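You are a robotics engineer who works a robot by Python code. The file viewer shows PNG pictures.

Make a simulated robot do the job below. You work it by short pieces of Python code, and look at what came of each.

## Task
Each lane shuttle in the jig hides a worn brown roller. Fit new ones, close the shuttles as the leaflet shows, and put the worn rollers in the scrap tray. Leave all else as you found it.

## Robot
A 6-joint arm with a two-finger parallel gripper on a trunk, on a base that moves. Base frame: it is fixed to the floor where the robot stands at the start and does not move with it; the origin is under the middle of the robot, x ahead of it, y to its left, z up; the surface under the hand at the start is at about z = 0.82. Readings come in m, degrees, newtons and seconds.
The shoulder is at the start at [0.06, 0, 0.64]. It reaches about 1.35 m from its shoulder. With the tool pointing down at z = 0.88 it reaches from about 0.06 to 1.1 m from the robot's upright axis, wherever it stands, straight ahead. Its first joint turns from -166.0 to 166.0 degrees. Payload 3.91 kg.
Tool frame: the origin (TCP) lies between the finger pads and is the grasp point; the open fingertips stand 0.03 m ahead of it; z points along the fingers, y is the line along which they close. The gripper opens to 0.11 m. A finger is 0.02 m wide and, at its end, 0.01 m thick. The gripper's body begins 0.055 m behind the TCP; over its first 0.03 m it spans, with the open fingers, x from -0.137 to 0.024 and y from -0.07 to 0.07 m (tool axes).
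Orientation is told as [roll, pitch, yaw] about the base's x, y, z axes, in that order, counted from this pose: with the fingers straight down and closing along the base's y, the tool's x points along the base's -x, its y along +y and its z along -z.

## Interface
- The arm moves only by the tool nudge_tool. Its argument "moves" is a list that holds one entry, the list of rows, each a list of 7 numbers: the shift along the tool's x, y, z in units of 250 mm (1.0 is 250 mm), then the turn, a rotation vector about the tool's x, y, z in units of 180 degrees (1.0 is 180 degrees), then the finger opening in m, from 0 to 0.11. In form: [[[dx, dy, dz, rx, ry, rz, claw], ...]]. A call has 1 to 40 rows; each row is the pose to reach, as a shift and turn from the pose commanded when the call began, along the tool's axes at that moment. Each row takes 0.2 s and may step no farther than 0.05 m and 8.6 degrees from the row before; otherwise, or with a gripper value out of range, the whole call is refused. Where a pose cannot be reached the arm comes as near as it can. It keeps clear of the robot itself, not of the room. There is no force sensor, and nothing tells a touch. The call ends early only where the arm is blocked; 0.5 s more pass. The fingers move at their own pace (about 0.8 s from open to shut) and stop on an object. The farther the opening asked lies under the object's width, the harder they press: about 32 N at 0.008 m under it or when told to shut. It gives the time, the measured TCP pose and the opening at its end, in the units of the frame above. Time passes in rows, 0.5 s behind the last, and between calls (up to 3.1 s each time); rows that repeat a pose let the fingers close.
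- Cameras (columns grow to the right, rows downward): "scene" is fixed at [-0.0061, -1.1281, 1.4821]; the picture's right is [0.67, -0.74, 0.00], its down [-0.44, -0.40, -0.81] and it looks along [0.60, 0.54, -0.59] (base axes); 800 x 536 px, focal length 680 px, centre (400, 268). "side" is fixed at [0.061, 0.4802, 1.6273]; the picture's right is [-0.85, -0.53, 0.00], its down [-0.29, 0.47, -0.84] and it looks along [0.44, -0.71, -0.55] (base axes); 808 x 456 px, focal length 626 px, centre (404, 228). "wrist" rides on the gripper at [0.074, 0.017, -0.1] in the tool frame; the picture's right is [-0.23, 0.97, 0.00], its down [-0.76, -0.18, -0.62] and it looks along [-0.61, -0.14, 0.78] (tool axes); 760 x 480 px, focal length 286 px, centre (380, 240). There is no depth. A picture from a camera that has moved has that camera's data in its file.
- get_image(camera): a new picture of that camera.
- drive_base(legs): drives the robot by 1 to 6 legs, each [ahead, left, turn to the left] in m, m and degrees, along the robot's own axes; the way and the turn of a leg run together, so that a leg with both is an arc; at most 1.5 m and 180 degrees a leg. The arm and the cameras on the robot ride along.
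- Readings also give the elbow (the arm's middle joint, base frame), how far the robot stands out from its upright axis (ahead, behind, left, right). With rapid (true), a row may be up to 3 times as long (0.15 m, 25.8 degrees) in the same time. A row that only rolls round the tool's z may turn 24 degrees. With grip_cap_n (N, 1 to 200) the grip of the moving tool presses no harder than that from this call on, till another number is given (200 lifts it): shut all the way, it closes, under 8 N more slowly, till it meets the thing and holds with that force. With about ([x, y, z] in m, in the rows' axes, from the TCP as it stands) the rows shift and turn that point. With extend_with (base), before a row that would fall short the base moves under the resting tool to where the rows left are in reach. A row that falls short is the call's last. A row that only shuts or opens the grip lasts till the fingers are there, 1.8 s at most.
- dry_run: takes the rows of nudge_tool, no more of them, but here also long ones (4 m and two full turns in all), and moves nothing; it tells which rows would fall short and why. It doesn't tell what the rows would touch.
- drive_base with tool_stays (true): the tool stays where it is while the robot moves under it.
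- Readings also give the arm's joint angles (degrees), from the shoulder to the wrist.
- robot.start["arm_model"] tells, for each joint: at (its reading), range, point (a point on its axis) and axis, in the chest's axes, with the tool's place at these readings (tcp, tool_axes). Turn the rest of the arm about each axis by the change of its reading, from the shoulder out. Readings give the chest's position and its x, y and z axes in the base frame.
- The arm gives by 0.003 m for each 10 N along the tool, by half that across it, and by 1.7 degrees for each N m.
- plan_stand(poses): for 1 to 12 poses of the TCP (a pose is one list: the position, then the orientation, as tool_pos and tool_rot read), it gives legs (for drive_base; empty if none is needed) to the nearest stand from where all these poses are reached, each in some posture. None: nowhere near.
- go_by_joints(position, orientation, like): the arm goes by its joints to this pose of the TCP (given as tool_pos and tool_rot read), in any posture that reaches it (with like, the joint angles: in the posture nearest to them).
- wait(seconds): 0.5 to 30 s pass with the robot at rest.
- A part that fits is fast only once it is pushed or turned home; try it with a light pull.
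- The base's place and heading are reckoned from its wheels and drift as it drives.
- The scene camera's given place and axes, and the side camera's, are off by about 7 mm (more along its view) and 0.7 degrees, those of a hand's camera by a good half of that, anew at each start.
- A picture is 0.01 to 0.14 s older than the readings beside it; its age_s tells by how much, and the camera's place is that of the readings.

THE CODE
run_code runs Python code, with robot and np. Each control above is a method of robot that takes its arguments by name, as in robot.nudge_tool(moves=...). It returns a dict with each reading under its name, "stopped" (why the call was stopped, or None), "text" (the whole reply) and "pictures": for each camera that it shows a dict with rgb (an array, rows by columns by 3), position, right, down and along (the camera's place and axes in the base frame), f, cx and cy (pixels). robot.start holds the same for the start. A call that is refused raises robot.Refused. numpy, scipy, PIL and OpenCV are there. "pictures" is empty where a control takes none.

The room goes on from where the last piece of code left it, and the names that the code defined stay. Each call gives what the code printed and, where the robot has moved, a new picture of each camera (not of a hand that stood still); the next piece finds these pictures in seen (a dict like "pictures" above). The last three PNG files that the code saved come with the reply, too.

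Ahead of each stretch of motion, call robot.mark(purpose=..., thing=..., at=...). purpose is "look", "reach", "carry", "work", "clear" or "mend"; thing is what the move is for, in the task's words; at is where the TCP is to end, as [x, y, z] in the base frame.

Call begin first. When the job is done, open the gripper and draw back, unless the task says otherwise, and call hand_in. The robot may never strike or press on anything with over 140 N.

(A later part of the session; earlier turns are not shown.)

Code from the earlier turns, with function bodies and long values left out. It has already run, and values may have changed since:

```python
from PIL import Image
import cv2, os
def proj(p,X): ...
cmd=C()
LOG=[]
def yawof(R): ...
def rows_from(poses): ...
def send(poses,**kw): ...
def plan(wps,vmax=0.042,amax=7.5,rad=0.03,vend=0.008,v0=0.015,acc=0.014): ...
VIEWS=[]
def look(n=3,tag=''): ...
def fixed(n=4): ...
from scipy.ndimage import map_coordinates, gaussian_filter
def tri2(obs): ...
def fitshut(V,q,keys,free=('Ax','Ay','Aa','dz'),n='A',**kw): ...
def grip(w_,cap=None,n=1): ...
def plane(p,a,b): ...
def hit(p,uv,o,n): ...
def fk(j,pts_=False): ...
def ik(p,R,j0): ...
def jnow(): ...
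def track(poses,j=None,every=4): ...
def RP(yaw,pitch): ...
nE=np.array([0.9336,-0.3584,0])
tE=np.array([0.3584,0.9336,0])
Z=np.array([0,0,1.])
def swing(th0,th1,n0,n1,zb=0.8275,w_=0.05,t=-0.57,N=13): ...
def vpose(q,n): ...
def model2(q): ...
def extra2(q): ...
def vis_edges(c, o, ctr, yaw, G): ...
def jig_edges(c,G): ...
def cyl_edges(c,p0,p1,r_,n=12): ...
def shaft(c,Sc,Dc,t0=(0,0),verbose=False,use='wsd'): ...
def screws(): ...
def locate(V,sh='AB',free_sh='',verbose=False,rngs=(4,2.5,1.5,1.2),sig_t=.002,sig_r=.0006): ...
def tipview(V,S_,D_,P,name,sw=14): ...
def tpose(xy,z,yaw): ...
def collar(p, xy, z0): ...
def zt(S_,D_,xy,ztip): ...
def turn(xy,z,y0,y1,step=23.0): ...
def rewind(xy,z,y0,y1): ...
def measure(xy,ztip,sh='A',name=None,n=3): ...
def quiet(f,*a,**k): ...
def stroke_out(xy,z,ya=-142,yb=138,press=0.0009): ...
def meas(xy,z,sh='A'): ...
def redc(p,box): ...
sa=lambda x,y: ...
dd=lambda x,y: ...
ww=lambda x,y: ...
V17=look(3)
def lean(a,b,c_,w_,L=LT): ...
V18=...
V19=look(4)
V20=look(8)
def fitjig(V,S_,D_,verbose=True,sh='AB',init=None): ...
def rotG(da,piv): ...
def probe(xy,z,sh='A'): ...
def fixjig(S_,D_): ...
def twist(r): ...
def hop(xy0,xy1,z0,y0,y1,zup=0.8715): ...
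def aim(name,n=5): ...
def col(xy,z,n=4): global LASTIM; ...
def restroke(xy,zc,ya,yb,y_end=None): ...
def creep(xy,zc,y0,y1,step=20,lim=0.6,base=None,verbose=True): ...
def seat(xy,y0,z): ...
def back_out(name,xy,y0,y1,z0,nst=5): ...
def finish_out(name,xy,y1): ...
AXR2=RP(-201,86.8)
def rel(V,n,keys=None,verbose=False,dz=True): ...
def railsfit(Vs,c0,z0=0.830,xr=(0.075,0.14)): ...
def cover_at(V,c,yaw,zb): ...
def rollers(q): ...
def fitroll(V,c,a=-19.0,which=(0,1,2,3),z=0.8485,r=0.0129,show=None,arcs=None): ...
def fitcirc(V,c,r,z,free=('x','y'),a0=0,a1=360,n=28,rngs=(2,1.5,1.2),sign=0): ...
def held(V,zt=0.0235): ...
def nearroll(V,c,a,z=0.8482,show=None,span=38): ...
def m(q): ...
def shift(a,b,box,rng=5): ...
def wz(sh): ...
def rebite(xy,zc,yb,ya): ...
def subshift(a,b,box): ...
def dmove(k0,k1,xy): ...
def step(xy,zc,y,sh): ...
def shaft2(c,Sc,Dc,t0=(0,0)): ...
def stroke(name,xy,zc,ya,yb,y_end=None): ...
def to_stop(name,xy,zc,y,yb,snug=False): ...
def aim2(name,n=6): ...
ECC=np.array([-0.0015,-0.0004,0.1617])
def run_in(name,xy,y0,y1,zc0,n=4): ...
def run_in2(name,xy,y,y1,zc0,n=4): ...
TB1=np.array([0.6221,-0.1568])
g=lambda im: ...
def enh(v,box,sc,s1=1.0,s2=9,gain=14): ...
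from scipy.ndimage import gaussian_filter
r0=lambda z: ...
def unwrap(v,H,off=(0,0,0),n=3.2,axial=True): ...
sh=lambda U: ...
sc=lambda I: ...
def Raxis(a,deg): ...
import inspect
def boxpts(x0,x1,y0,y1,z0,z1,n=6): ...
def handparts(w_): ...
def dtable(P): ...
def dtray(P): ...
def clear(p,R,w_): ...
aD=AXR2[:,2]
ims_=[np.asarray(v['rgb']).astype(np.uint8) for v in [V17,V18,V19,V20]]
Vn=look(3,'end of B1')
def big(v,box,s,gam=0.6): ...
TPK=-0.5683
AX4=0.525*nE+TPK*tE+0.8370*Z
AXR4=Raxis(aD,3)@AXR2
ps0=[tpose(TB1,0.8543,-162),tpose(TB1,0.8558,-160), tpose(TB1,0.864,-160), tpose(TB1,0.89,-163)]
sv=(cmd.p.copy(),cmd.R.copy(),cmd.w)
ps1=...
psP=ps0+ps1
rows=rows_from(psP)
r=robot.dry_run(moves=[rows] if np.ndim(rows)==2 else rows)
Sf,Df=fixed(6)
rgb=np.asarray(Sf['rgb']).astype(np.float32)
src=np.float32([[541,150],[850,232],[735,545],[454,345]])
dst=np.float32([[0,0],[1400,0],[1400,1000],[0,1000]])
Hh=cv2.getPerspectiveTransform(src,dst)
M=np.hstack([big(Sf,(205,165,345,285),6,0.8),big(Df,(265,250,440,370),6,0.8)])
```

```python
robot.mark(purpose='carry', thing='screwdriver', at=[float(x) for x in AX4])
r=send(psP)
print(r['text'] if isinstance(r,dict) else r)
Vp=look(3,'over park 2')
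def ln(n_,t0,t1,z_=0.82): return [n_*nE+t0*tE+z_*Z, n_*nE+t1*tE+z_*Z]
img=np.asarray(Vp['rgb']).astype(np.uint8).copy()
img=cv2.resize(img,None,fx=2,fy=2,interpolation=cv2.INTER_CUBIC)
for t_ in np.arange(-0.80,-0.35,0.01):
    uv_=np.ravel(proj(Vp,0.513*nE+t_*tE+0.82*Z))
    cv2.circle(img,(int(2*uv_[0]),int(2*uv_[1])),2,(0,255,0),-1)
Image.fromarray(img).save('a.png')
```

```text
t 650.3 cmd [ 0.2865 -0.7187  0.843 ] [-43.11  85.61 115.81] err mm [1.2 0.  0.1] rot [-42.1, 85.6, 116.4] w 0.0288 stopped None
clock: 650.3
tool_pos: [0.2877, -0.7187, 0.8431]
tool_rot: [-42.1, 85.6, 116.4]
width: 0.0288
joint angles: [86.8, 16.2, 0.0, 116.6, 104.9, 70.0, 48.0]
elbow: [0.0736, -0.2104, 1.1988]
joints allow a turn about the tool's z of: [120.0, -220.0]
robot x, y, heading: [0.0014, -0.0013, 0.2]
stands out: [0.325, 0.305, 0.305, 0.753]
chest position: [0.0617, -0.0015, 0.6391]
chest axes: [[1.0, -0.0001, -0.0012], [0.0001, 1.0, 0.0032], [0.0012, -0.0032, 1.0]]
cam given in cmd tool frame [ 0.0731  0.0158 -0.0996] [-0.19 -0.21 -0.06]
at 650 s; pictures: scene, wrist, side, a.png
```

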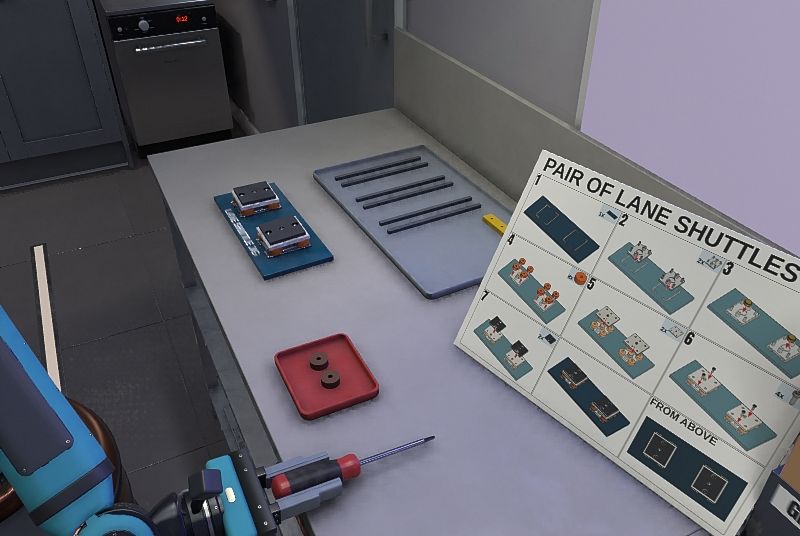

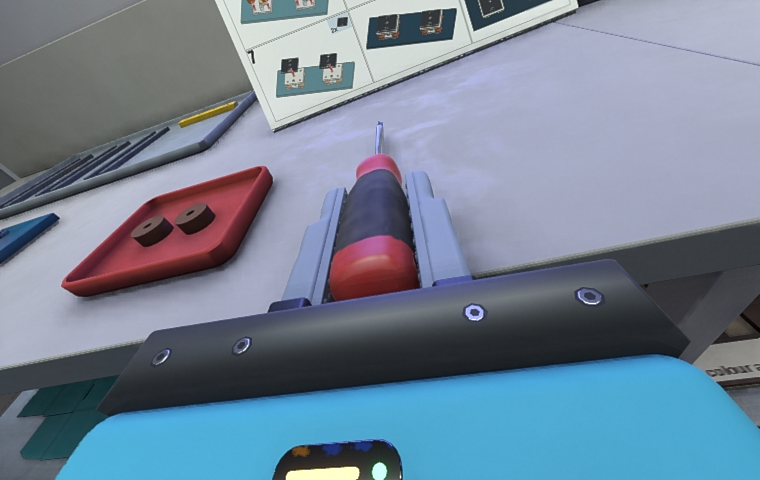

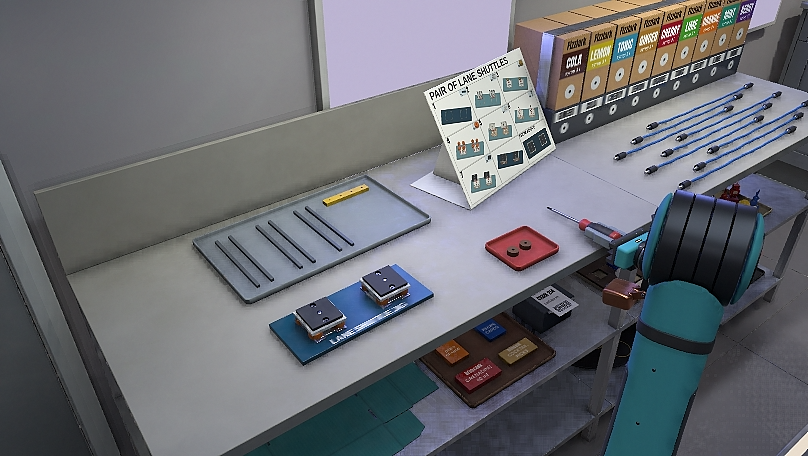

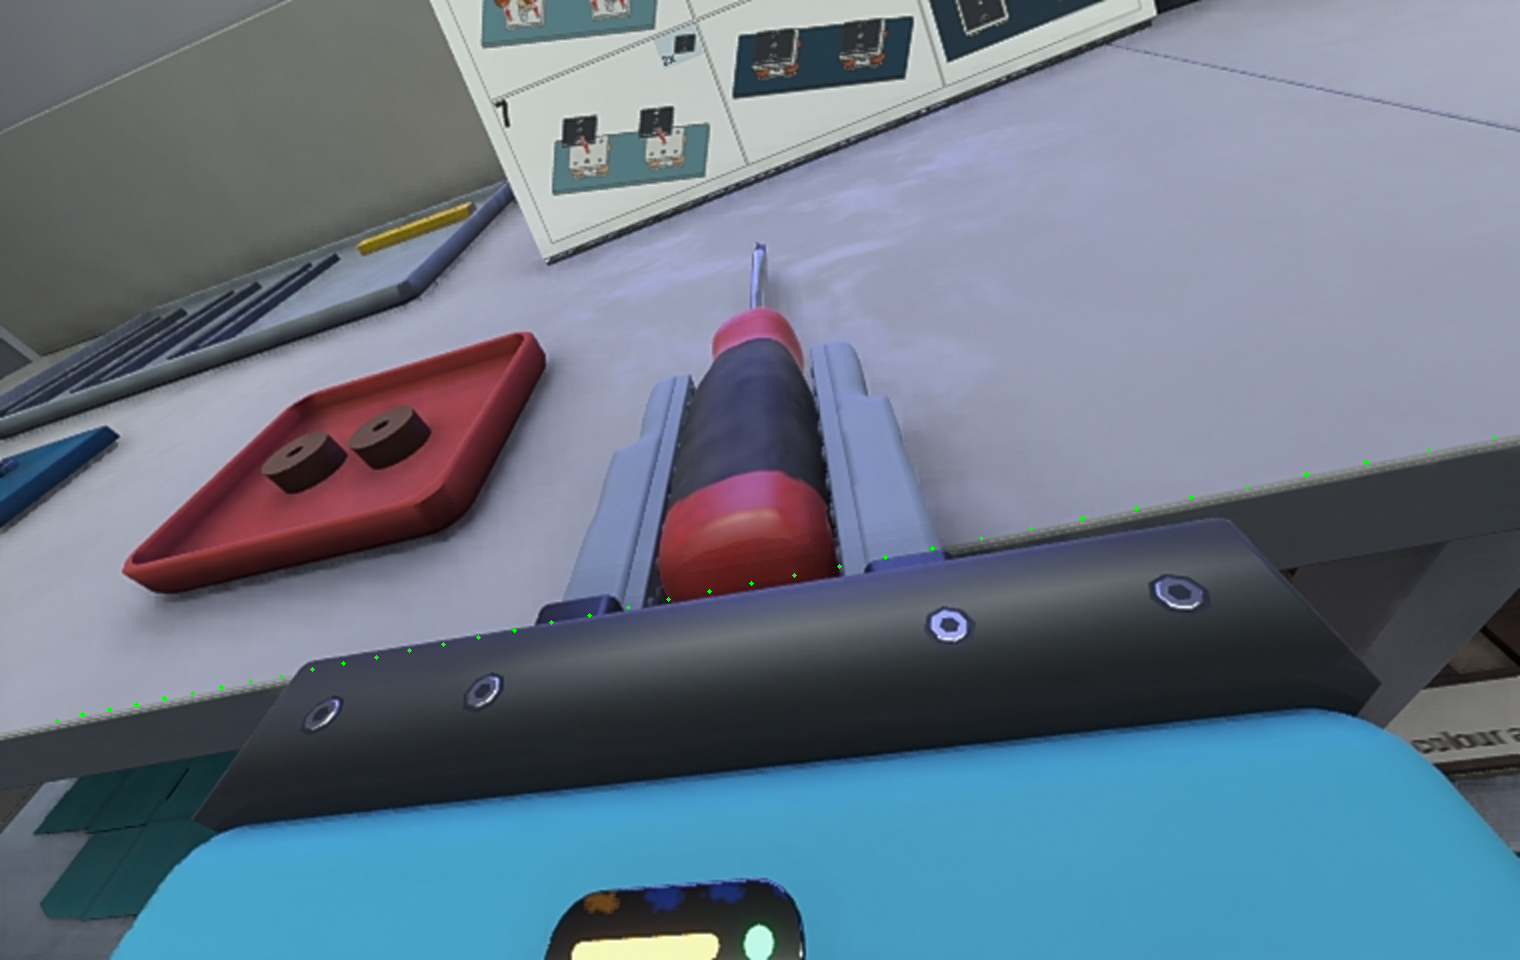

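```python
Sp,Dp=fixed(4)
tp_=np.array([0.2877,-0.7187,0.8431])
def draw(v,box,s,P3,col=(0,255,0),gam=0.7):
    img=big(v,box,s,gam).copy()
    for X_ in P3:
        uv_=np.ravel(proj(v,X_))
        cv2.circle(img,(int((uv_[0]+0.5-box[0])*s),int((uv_[1]+0.5-box[1])*s)),2,col,-1)
    return img
print(Sp['position'],Sp.keys())
P3=[tp_+d_*aD for d_ in np.arange(-0.06,0.17,0.01)]+[0.513*nE+t_*tE+0.82*Z for t_ in np.arange(-0.66,-0.45,0.01)]
Image.fromarray(draw(Sp,(230,415,450,536),7,P3)).save('a.png')
Image.fromarray(draw(Dp,(535,190,665,290),8,P3)).save('b.png')
```

```text
[ 0.0038 -1.112   1.4737] dict_keys(['position', 'right', 'down', 'along', 'f', 'cx', 'cy', 'age_s', 'rgb', 'ims'])
at 650 s; pictures: a.png, b.png
```

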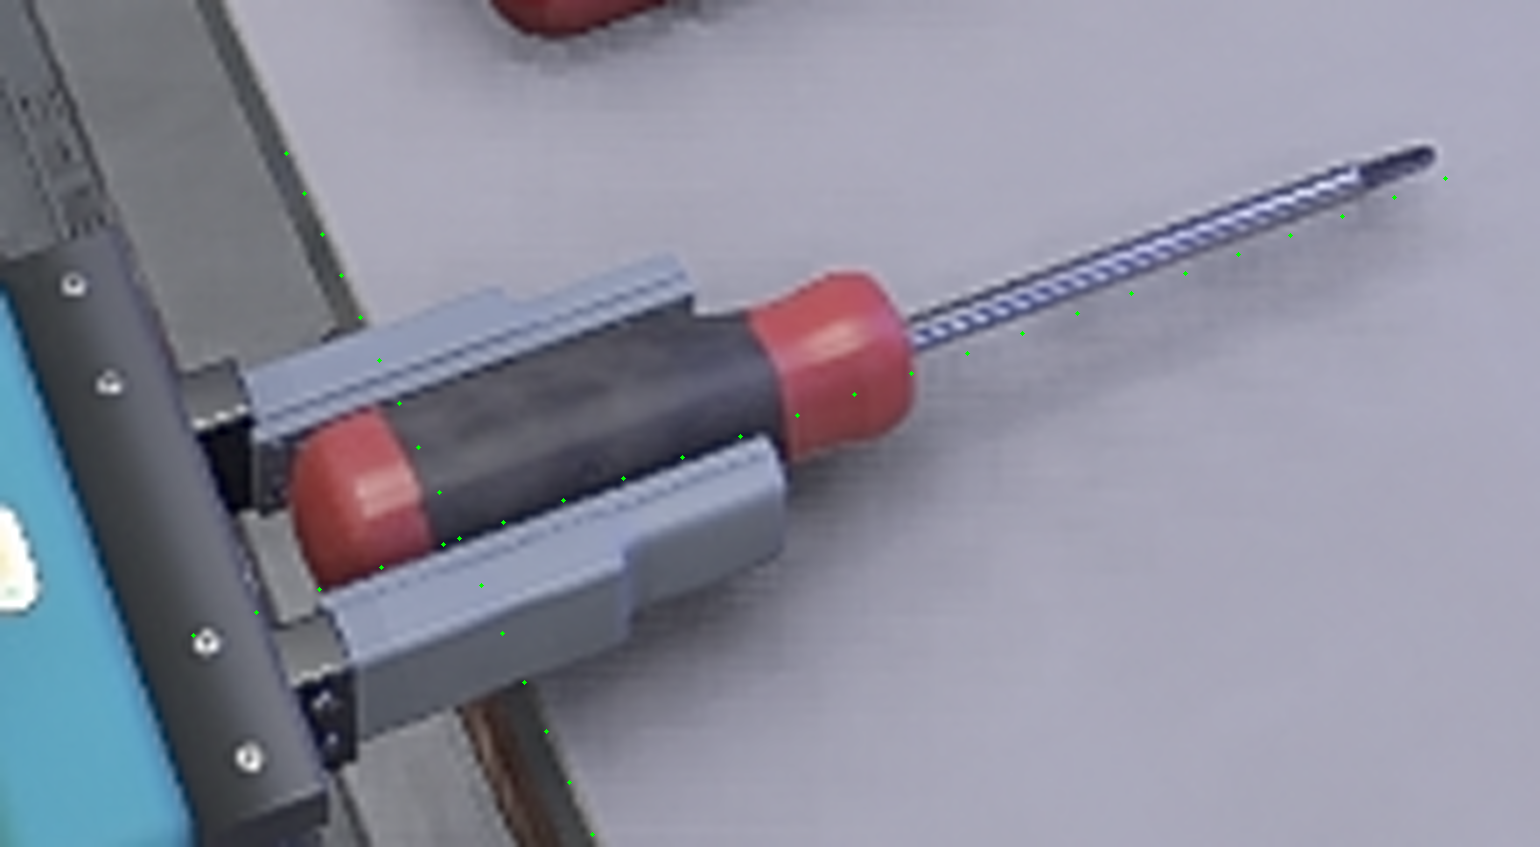

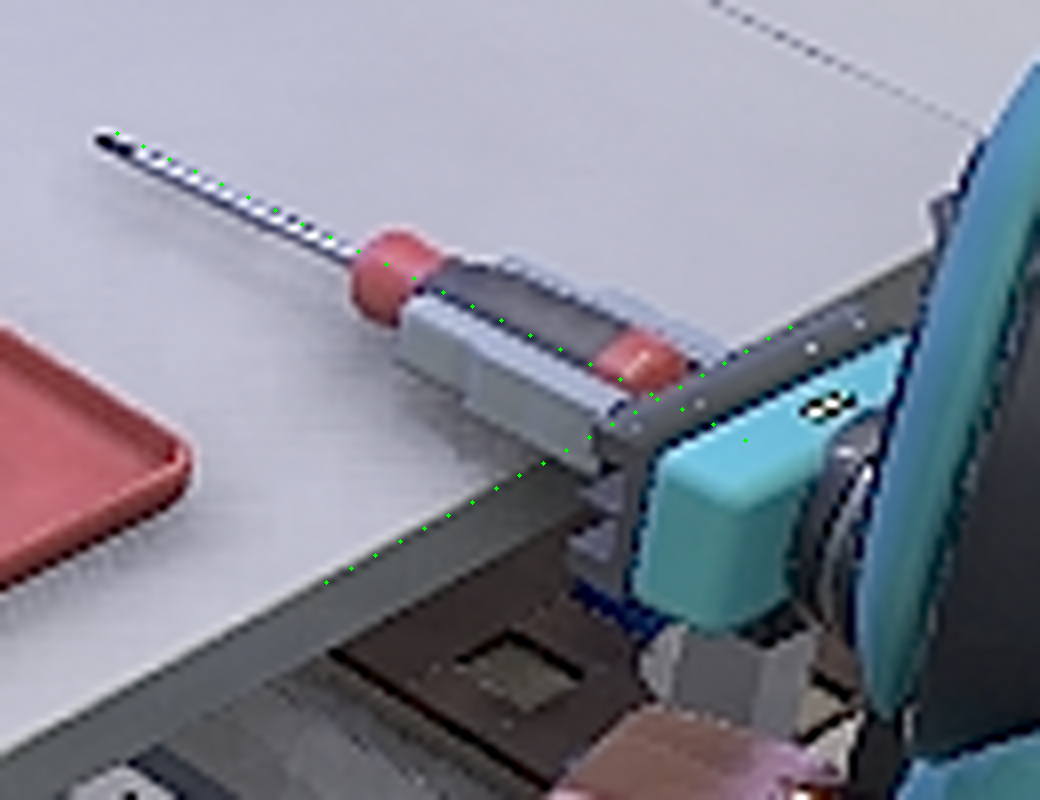

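```python
AX4=0.5185*nE+TPK*tE+0.8368*Z
r=send([(AX4+0.002*Z+0.001*nE,AXR4,0.0),(AX4,AXR4,0.0)])
robot.mark(purpose='clear', thing='screwdriver', at=[float(x) for x in AX4])
r=grip(0.040)
Vq=look(3,'parked, opened')
Sq,Dq=fixed(3)
Image.fromarray(big(Sq,(220,415,440,536),6,0.7)).save('a.png')
Image.fromarray(np.hstack([big(Vp,(290,110,480,320),4),big(Vq,(290,110,480,320),4)])).save('b.png')
```

```text
t 651.1 cmd [ 0.2804 -0.7164  0.8368] [-43.11  85.61 115.81] err mm [-0.8 -0.  -0.1] rot [-42.1, 85.4, 116.6] w 0.0288 stopped None
t 651.6 cmd [ 0.2804 -0.7164  0.8368] [-43.11  85.61 115.81] err mm [-0.7 -0.2  0.3] rot [-41.5, 85.4, 117.0] w 0.0404 stopped None
cam given in cmd tool frame [ 0.0748  0.017  -0.0995] [-0.22 -0.33  0.06]
at 652 s; pictures: scene, wrist, side, a.png, b.png
```

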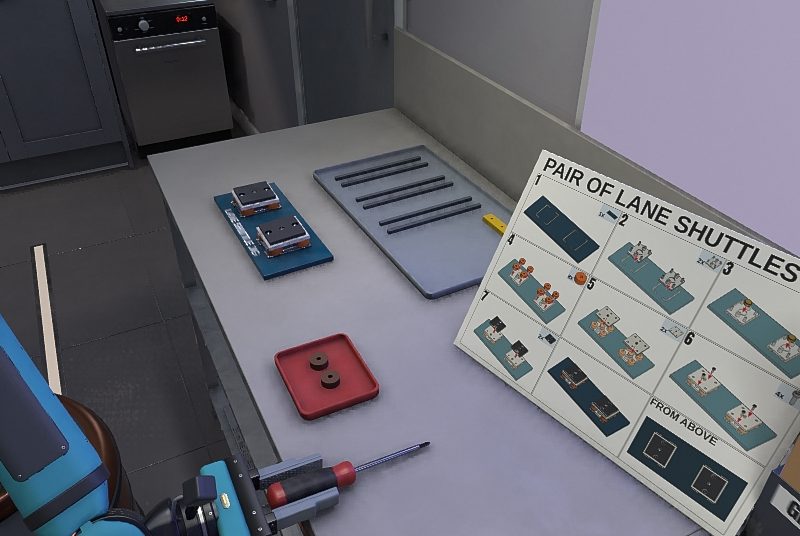

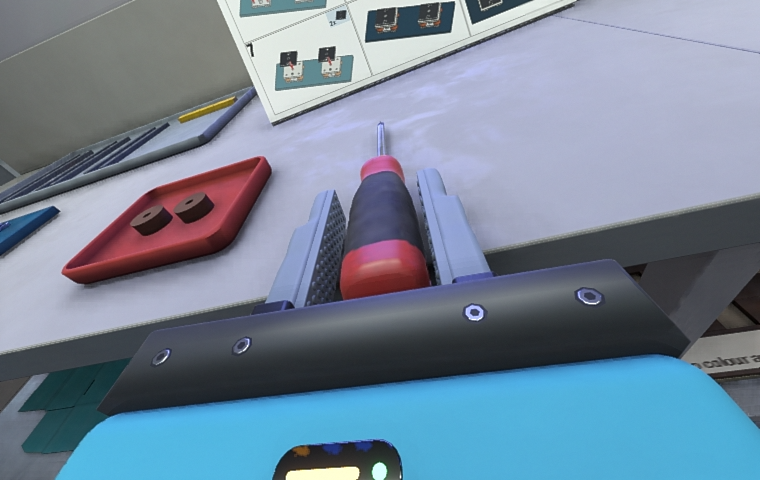

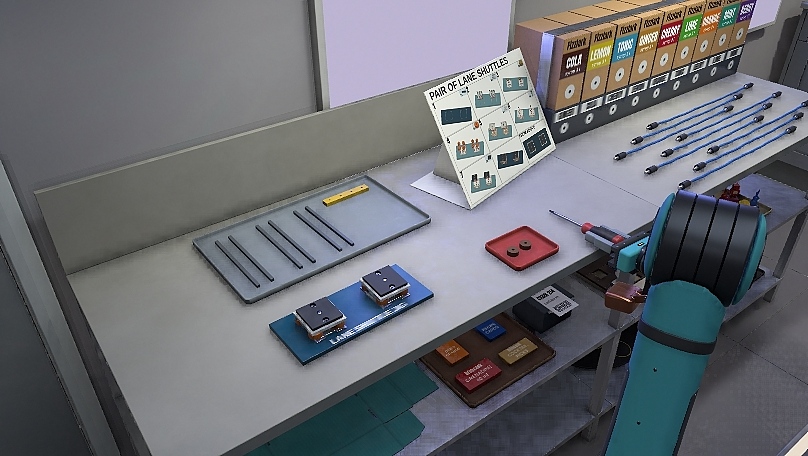

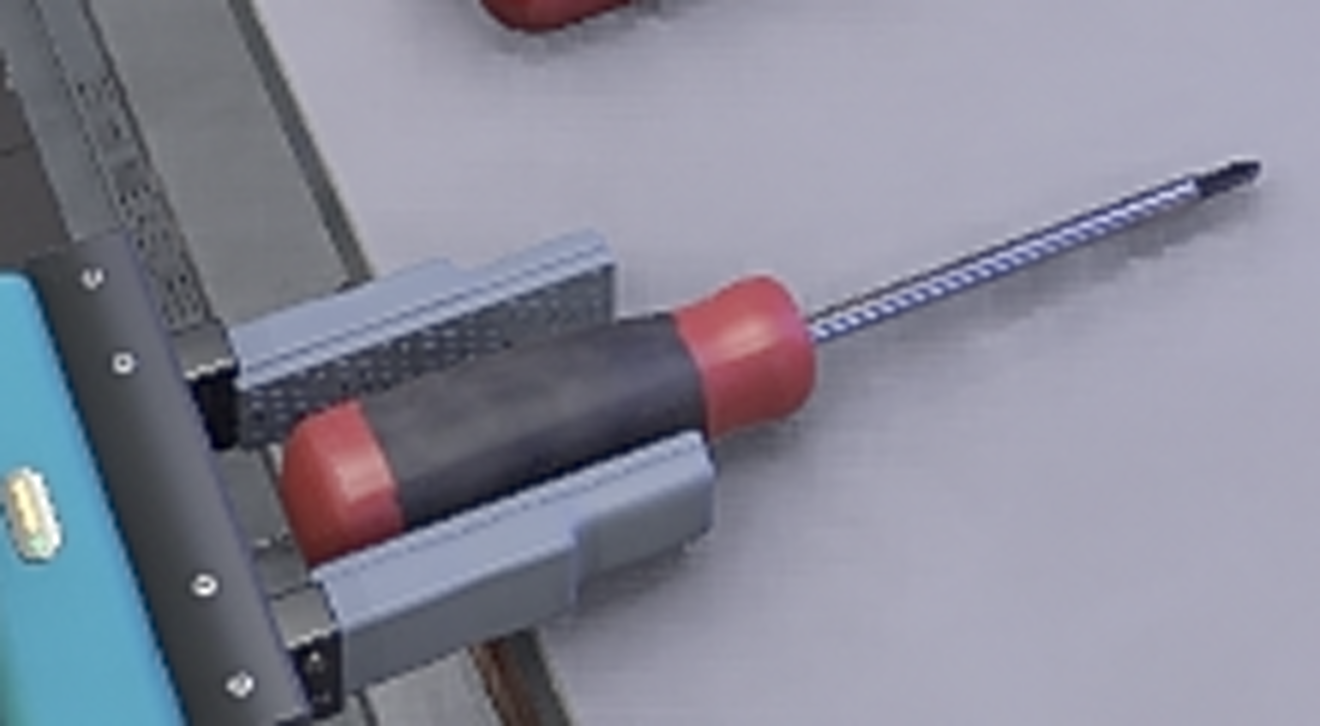

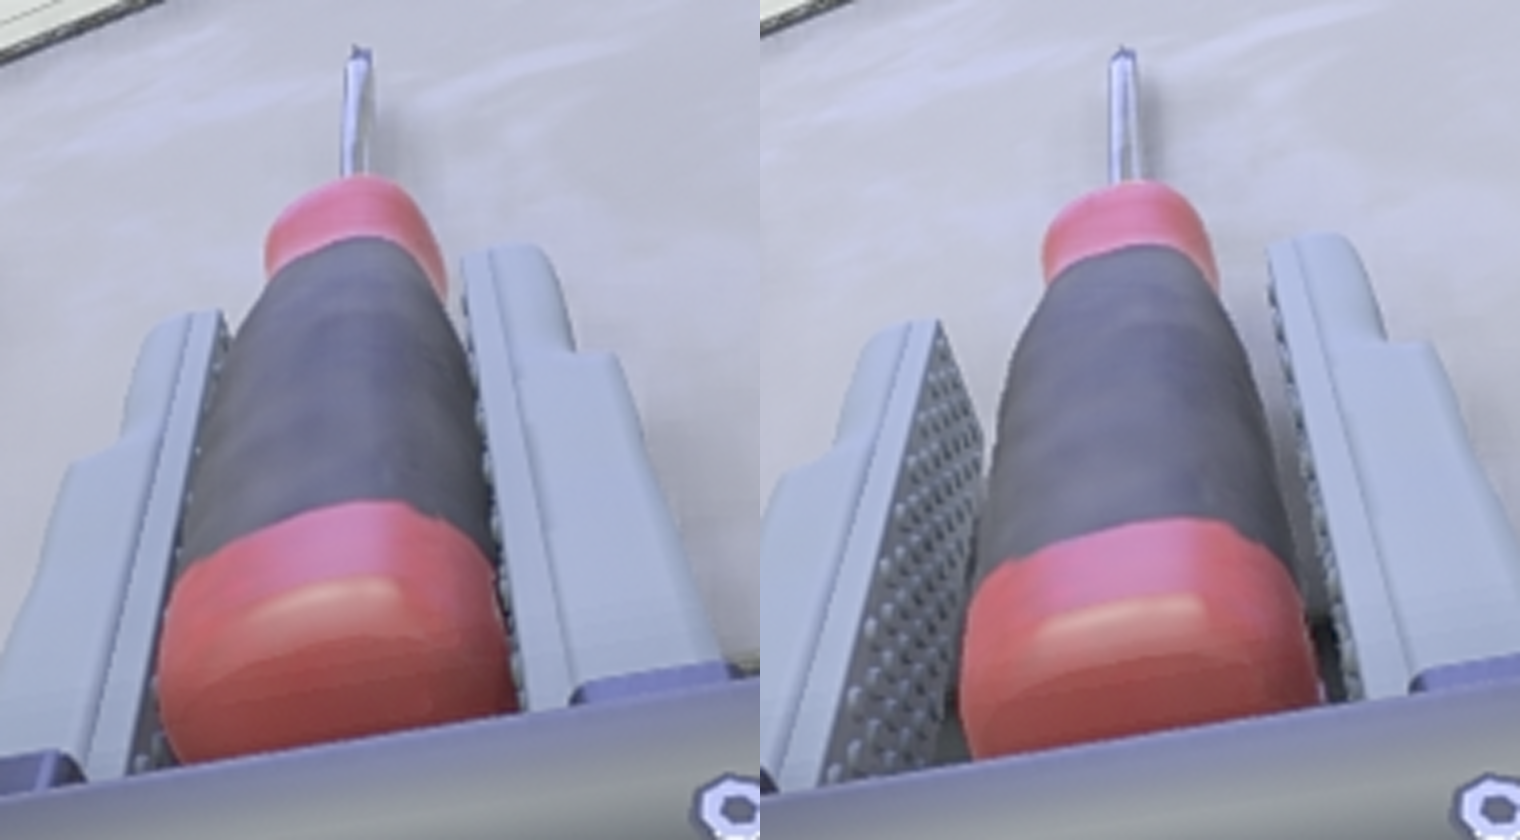

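```python
Vq2=look(3,'parked, opened 2')
Image.fromarray(np.hstack([big(Vq,(290,110,480,320),4),big(Vq2,(290,110,480,320),4),big(VIEWS[12],(290,110,480,320),4)])).save('b.png')
print(np.round(Vq2['position']-Vq['position'],4))
# silhouette of the red rear cap: left/right extremes
def redmask(v):
    a_=np.asarray(v['rgb']).astype(np.float32)
    return (a_[...,0]>1.45*a_[...,1])&(a_[...,0]>1.15*a_[...,2])
for v in [Vp,Vq,Vq2]:
    m_=redmask(v)
    print([ (y_,np.where(m_[y_,320:450])[0][[0,-1]]+320) for y_ in (165,270,280,286) if m_[y_,320:450].any()])
```

```text
cam given in cmd tool frame [ 0.0748  0.017  -0.0995] [-0.22 -0.33  0.06]
[0. 0. 0.]
[(165, array([360, 395])), (270, array([330, 416])), (280, array([329, 417])), (286, array([329, 418]))]
[(165, array([365, 399])), (270, array([340, 429])), (280, array([339, 429])), (286, array([338, 425]))]
[(165, array([364, 399])), (270, array([340, 429])), (280, array([339, 429])), (286, array([338, 425]))]
at 652 s; pictures: none, as the robot has not moved
```

```python
AX5=0.4745*nE-0.5718*tE+0.8385*Z
def RA_(d): return Raxis(aD,d)@AXR2
ps=[(0.507*nE-0.5695*tE+0.8375*Z,RA_(2),0.044),(0.486*nE-0.5712*tE+0.8382*Z,RA_(0),0.048),(AX5,RA_(-3),0.05),
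    (AX5,RA_(-20),0.05),(AX5,RA_(-43),0.05),(AX5,RA_(-64),0.05),(AX5,RA_(-75),0.048)]
for p_,R_,w_ in ps: 
    c_=clear(p_,R_,w_); print(min(c_.values()),min(c_,key=c_.get))
track(ps,every=3)
robot.mark(purpose='mend', thing='screwdriver', at=[float(x) for x in AX5])
r=send(ps)
Vr2=look(3,'rolled at end')
Sq,Dq=fixed(3)
Image.fromarray(big(Sq,(190,400,440,536),6,0.7)).save('a.png')
Image.fromarray(np.hstack([big(Vr2,(270,90,490,320),4),big(VIEWS[12],(270,90,490,320),4)])).save('b.png')
```

```text
4.4 finR
6.5 tipL
10.5 tipL
9.4 tipL
9.4 tipL
9.5 tipL
9.7 tipL
0 [ 0.269 -0.713  0.838] [ 88.  17. 117. 104.  72.  47.] dj 1 
3 [ 0.238 -0.704  0.838] [ 91.  16. 118. 102.  74.  25.] dj 17 
6 [ 0.238 -0.704  0.838] [ 91.  16. 118. 102.  74. -30.] dj 11 
t 653.8 cmd [ 0.2381 -0.7039  0.8385] [  86.69   14.98 -111.86] err mm [ 0.4 -0.6  1.9] rot [86.5, 14.9, -111.9] w 0.0479 stopped None
cam given in cmd tool frame [ 0.0732  0.0182 -0.0996] [ 0.23 -0.24 -0.01]
at 654 s; pictures: scene, wrist, side, a.png, b.png
```

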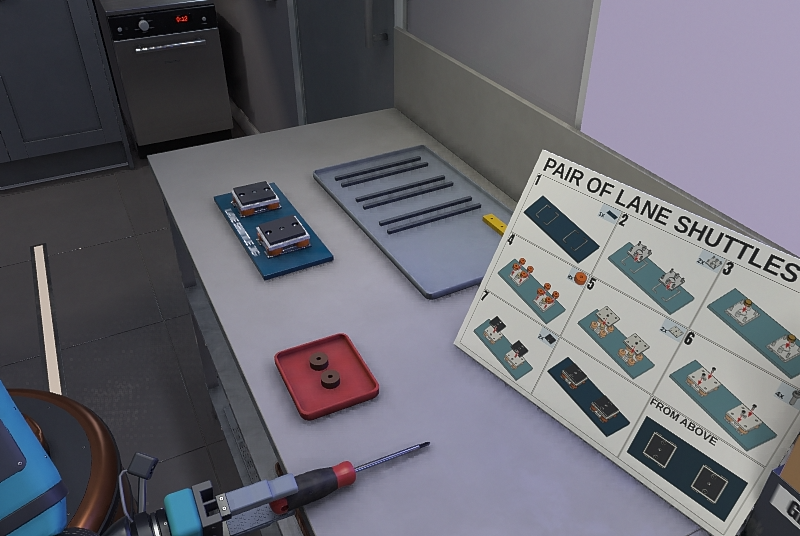

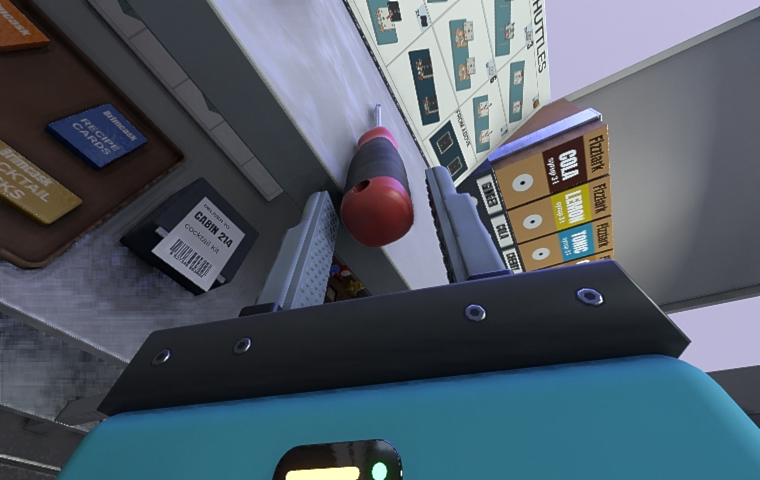

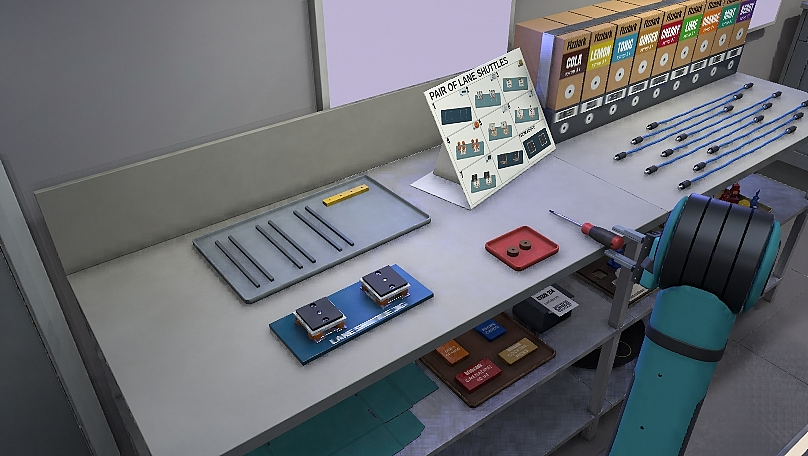

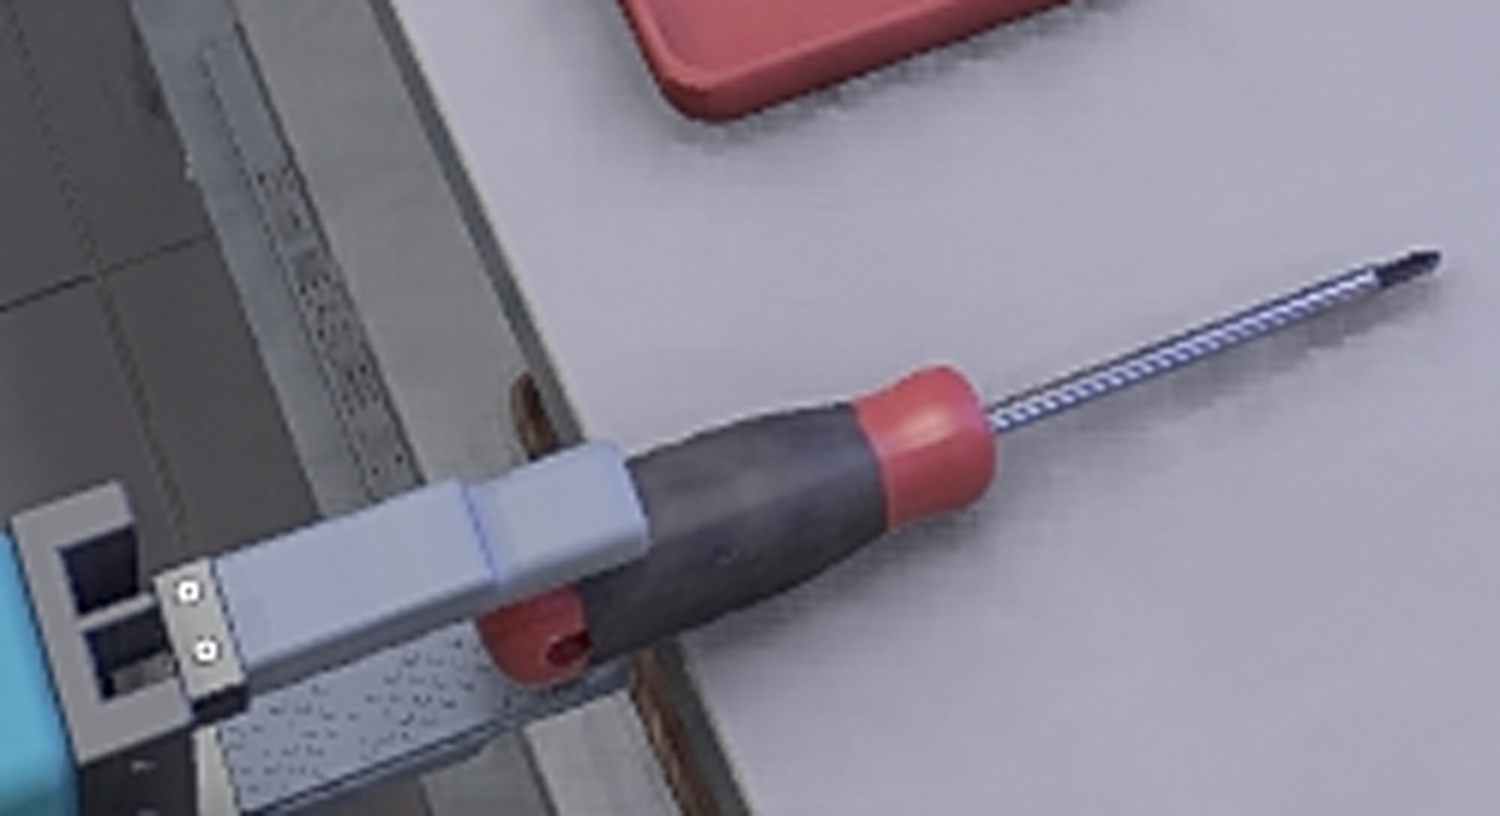

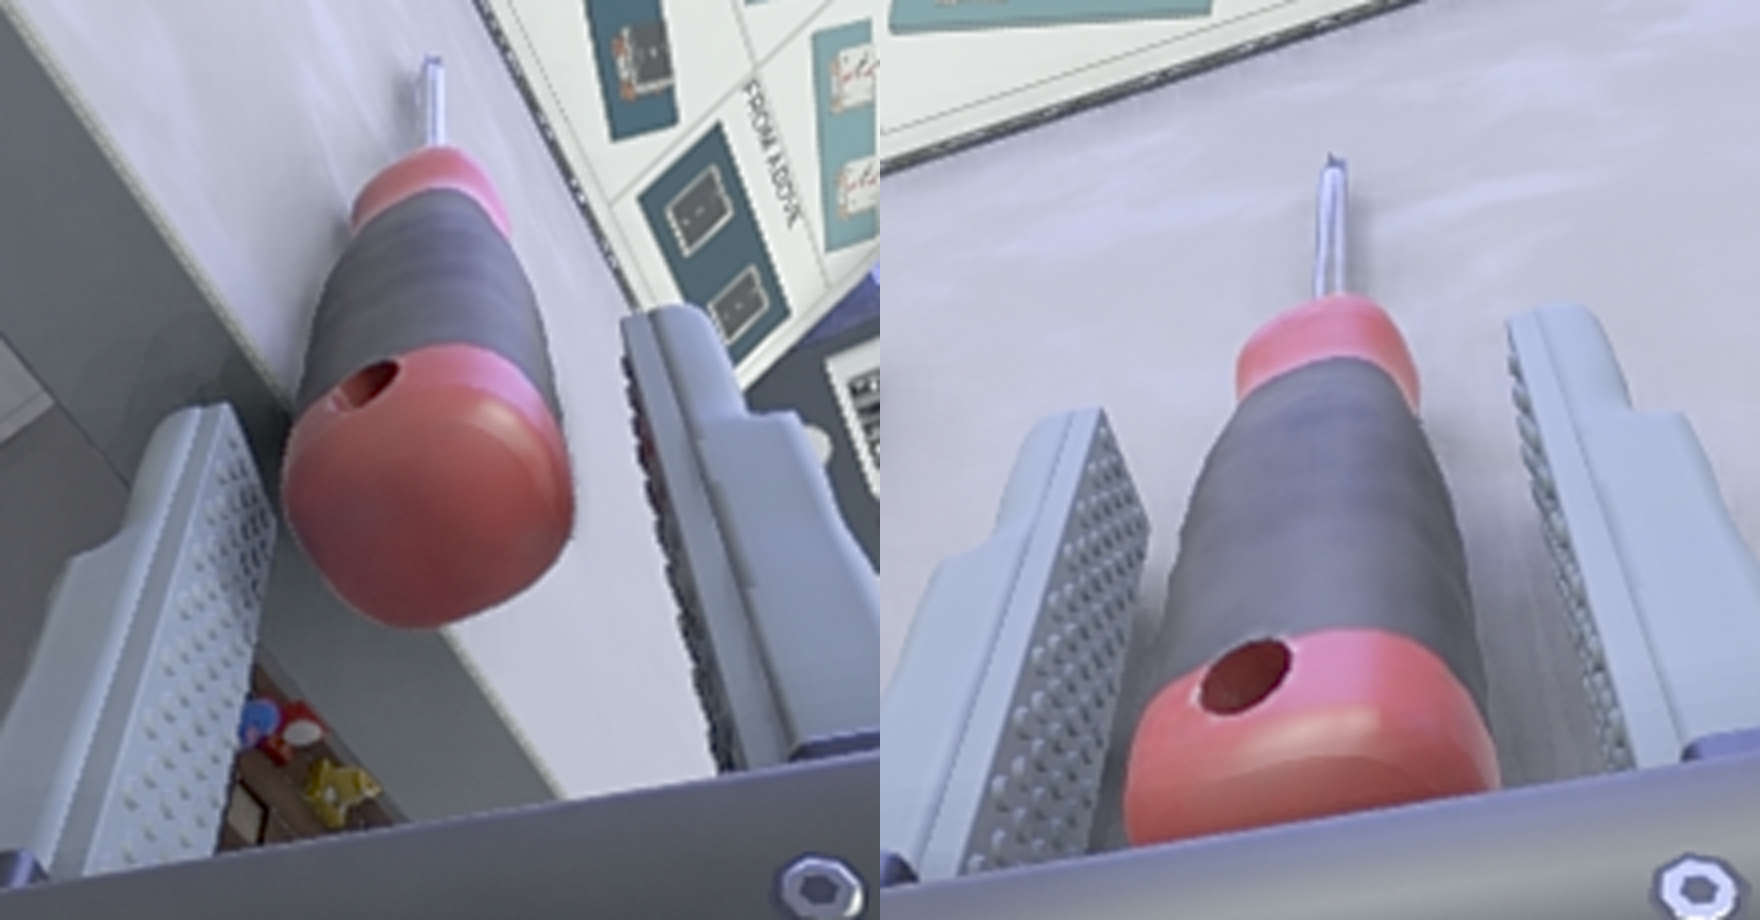

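```python
def inhand(v,u_,v_,zt=None,xt=None):
    d_=np.asarray(v['along'])+np.asarray(v['right'])*(u_-v['cx'])/v['f']+np.asarray(v['down'])*(v_-v['cy'])/v['f']
    o_=v['tR'].T@(np.asarray(v['position'])-v['tp']); d_=v['tR'].T@d_
    s_=(zt-o_[2])/d_[2] if zt is not None else (xt-o_[0])/d_[0]
    return o_+s_*d_
def px(x_,y_,ox=0): return 270+(x_-ox+0.5)/4-0.5, 90+(y_+0.5)/4-0.5
print('cap centre',[np.round(inhand(Vr2,*px(429,487),zt=z_),4) for z_ in (0.010,0.013,0.016)])
print('tip',np.round(inhand(Vr2,*px(432,58),zt=0.2055),4), 'before',np.round(inhand(Vp,379.3,121.3,zt=0.1617),4))
print('hole now',np.round(inhand(Vr2,*px(366,386),xt=0.0128),4))
print('hole first',np.round(inhand(VIEWS[12],*px(1246,678,880),xt=0.0105),4), 'cap',np.round(inhand(VIEWS[12],*px(1312,795,880),xt=0.0),4))
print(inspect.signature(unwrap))
def unw(v,c0,z0,a0=0,rx=0.0145,ry=0.016):
    th=np.radians(np.arange(-80,80,0.5)+a0); zz=np.arange(0.075,0.012,-0.00015)
    TH,ZZ=np.meshgrid(th,zz)
    rr_=1/np.sqrt((np.cos(TH)/rx)**2+(np.sin(TH)/ry)**2)
    rr_=rr_*np.interp(ZZ,[0.012,0.055,0.065,0.075],[1,1,0.92,0.8])
    P_=np.stack([c0[0]+rr_*np.cos(TH),c0[1]+rr_*np.sin(TH),z0+ZZ],-1)@v['tR'].T+v['tp']-np.asarray(v['position'])
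    dz=P_@np.asarray(v['along']); uu=v['cx']+v['f']*(P_@np.asarray(v['right']))/dz; vv=v['cy']+v['f']*(P_@np.asarray(v['down']))/dz
    g_=np.asarray(v['rgb']).astype(np.float32).mean(2)
    I_=map_coordinates(g_,[vv,uu],order=3)
    L_=np.log(I_.clip(5,255)); L_=gaussian_filter(L_,3); L_=L_-gaussian_filter(L_,(45,12))
    return (128+L_*1400).clip(0,255).astype(np.uint8)
M=np.hstack([unw(VIEWS[13],(0,0),-0.040),unw(Vr2,(0,0),0.004,-8),unw(Vp,(0,0),-0.040)])
Image.fromarray(cv2.resize(M,None,fx=1.6,fy=1.6)).save('a.png')
```

```text
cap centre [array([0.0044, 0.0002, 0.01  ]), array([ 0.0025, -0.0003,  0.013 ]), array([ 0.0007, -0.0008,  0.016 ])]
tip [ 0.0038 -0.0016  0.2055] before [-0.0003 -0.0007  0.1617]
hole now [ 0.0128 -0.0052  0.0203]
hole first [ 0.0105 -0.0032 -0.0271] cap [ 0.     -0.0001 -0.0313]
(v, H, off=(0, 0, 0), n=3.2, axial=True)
at 654 s; pictures: a.png
```

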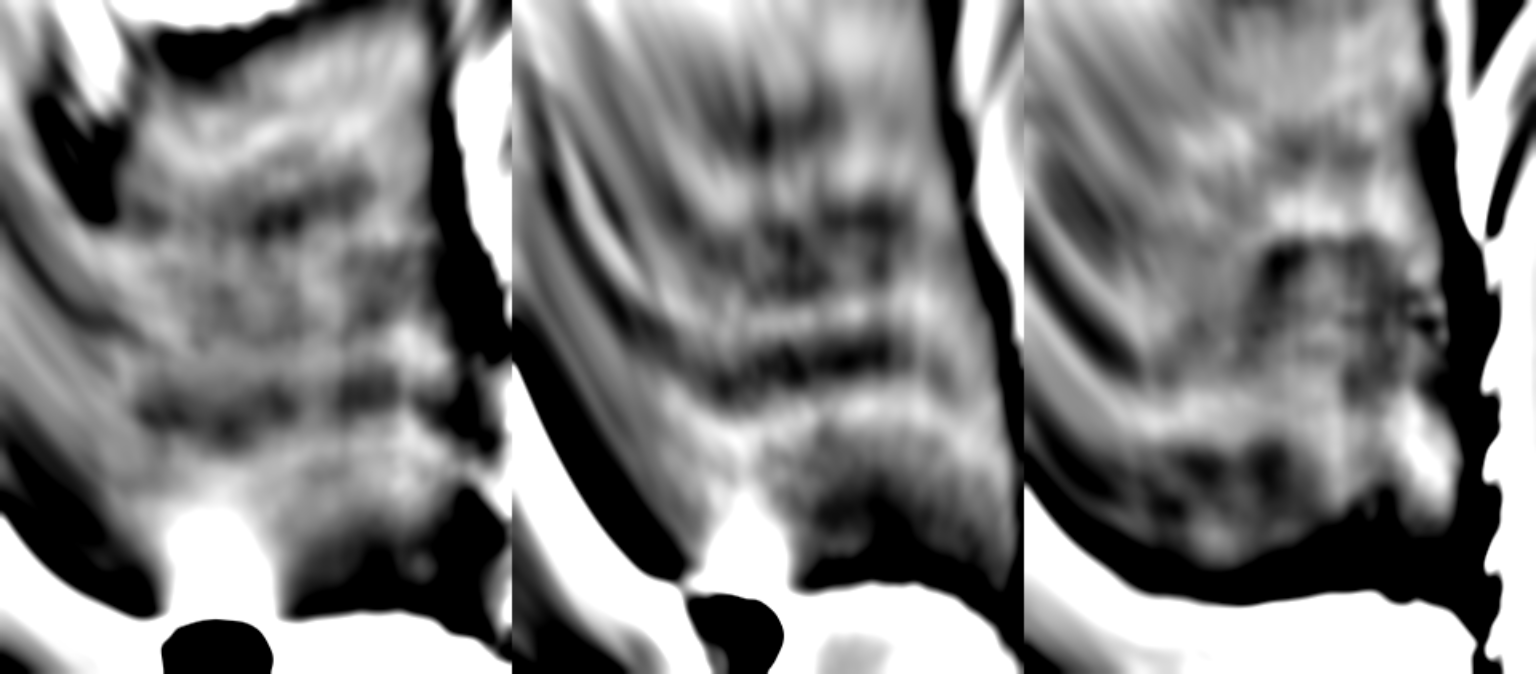

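```python
r=grip(0.0)
Vs2=look(3,'end gripped')
Sq,Dq=fixed(3)
Image.fromarray(big(Sq,(190,400,440,536),6,0.7)).save('a.png')
Image.fromarray(np.hstack([big(Vr2,(270,90,490,320),4),big(Vs2,(270,90,490,320),4)])).save('b.png')
```

```text
t 654.8 cmd [ 0.2381 -0.7039  0.8385] [  86.69   14.98 -111.86] err mm [ 0.  -0.4  0.5] rot [86.7, 14.8, -111.9] w 0.0324 stopped None
cam given in cmd tool frame [ 0.0745  0.0157 -0.1015] [-0.02 -0.19 -0.31]
at 655 s; pictures: scene, wrist, side, a.png, b.png
```

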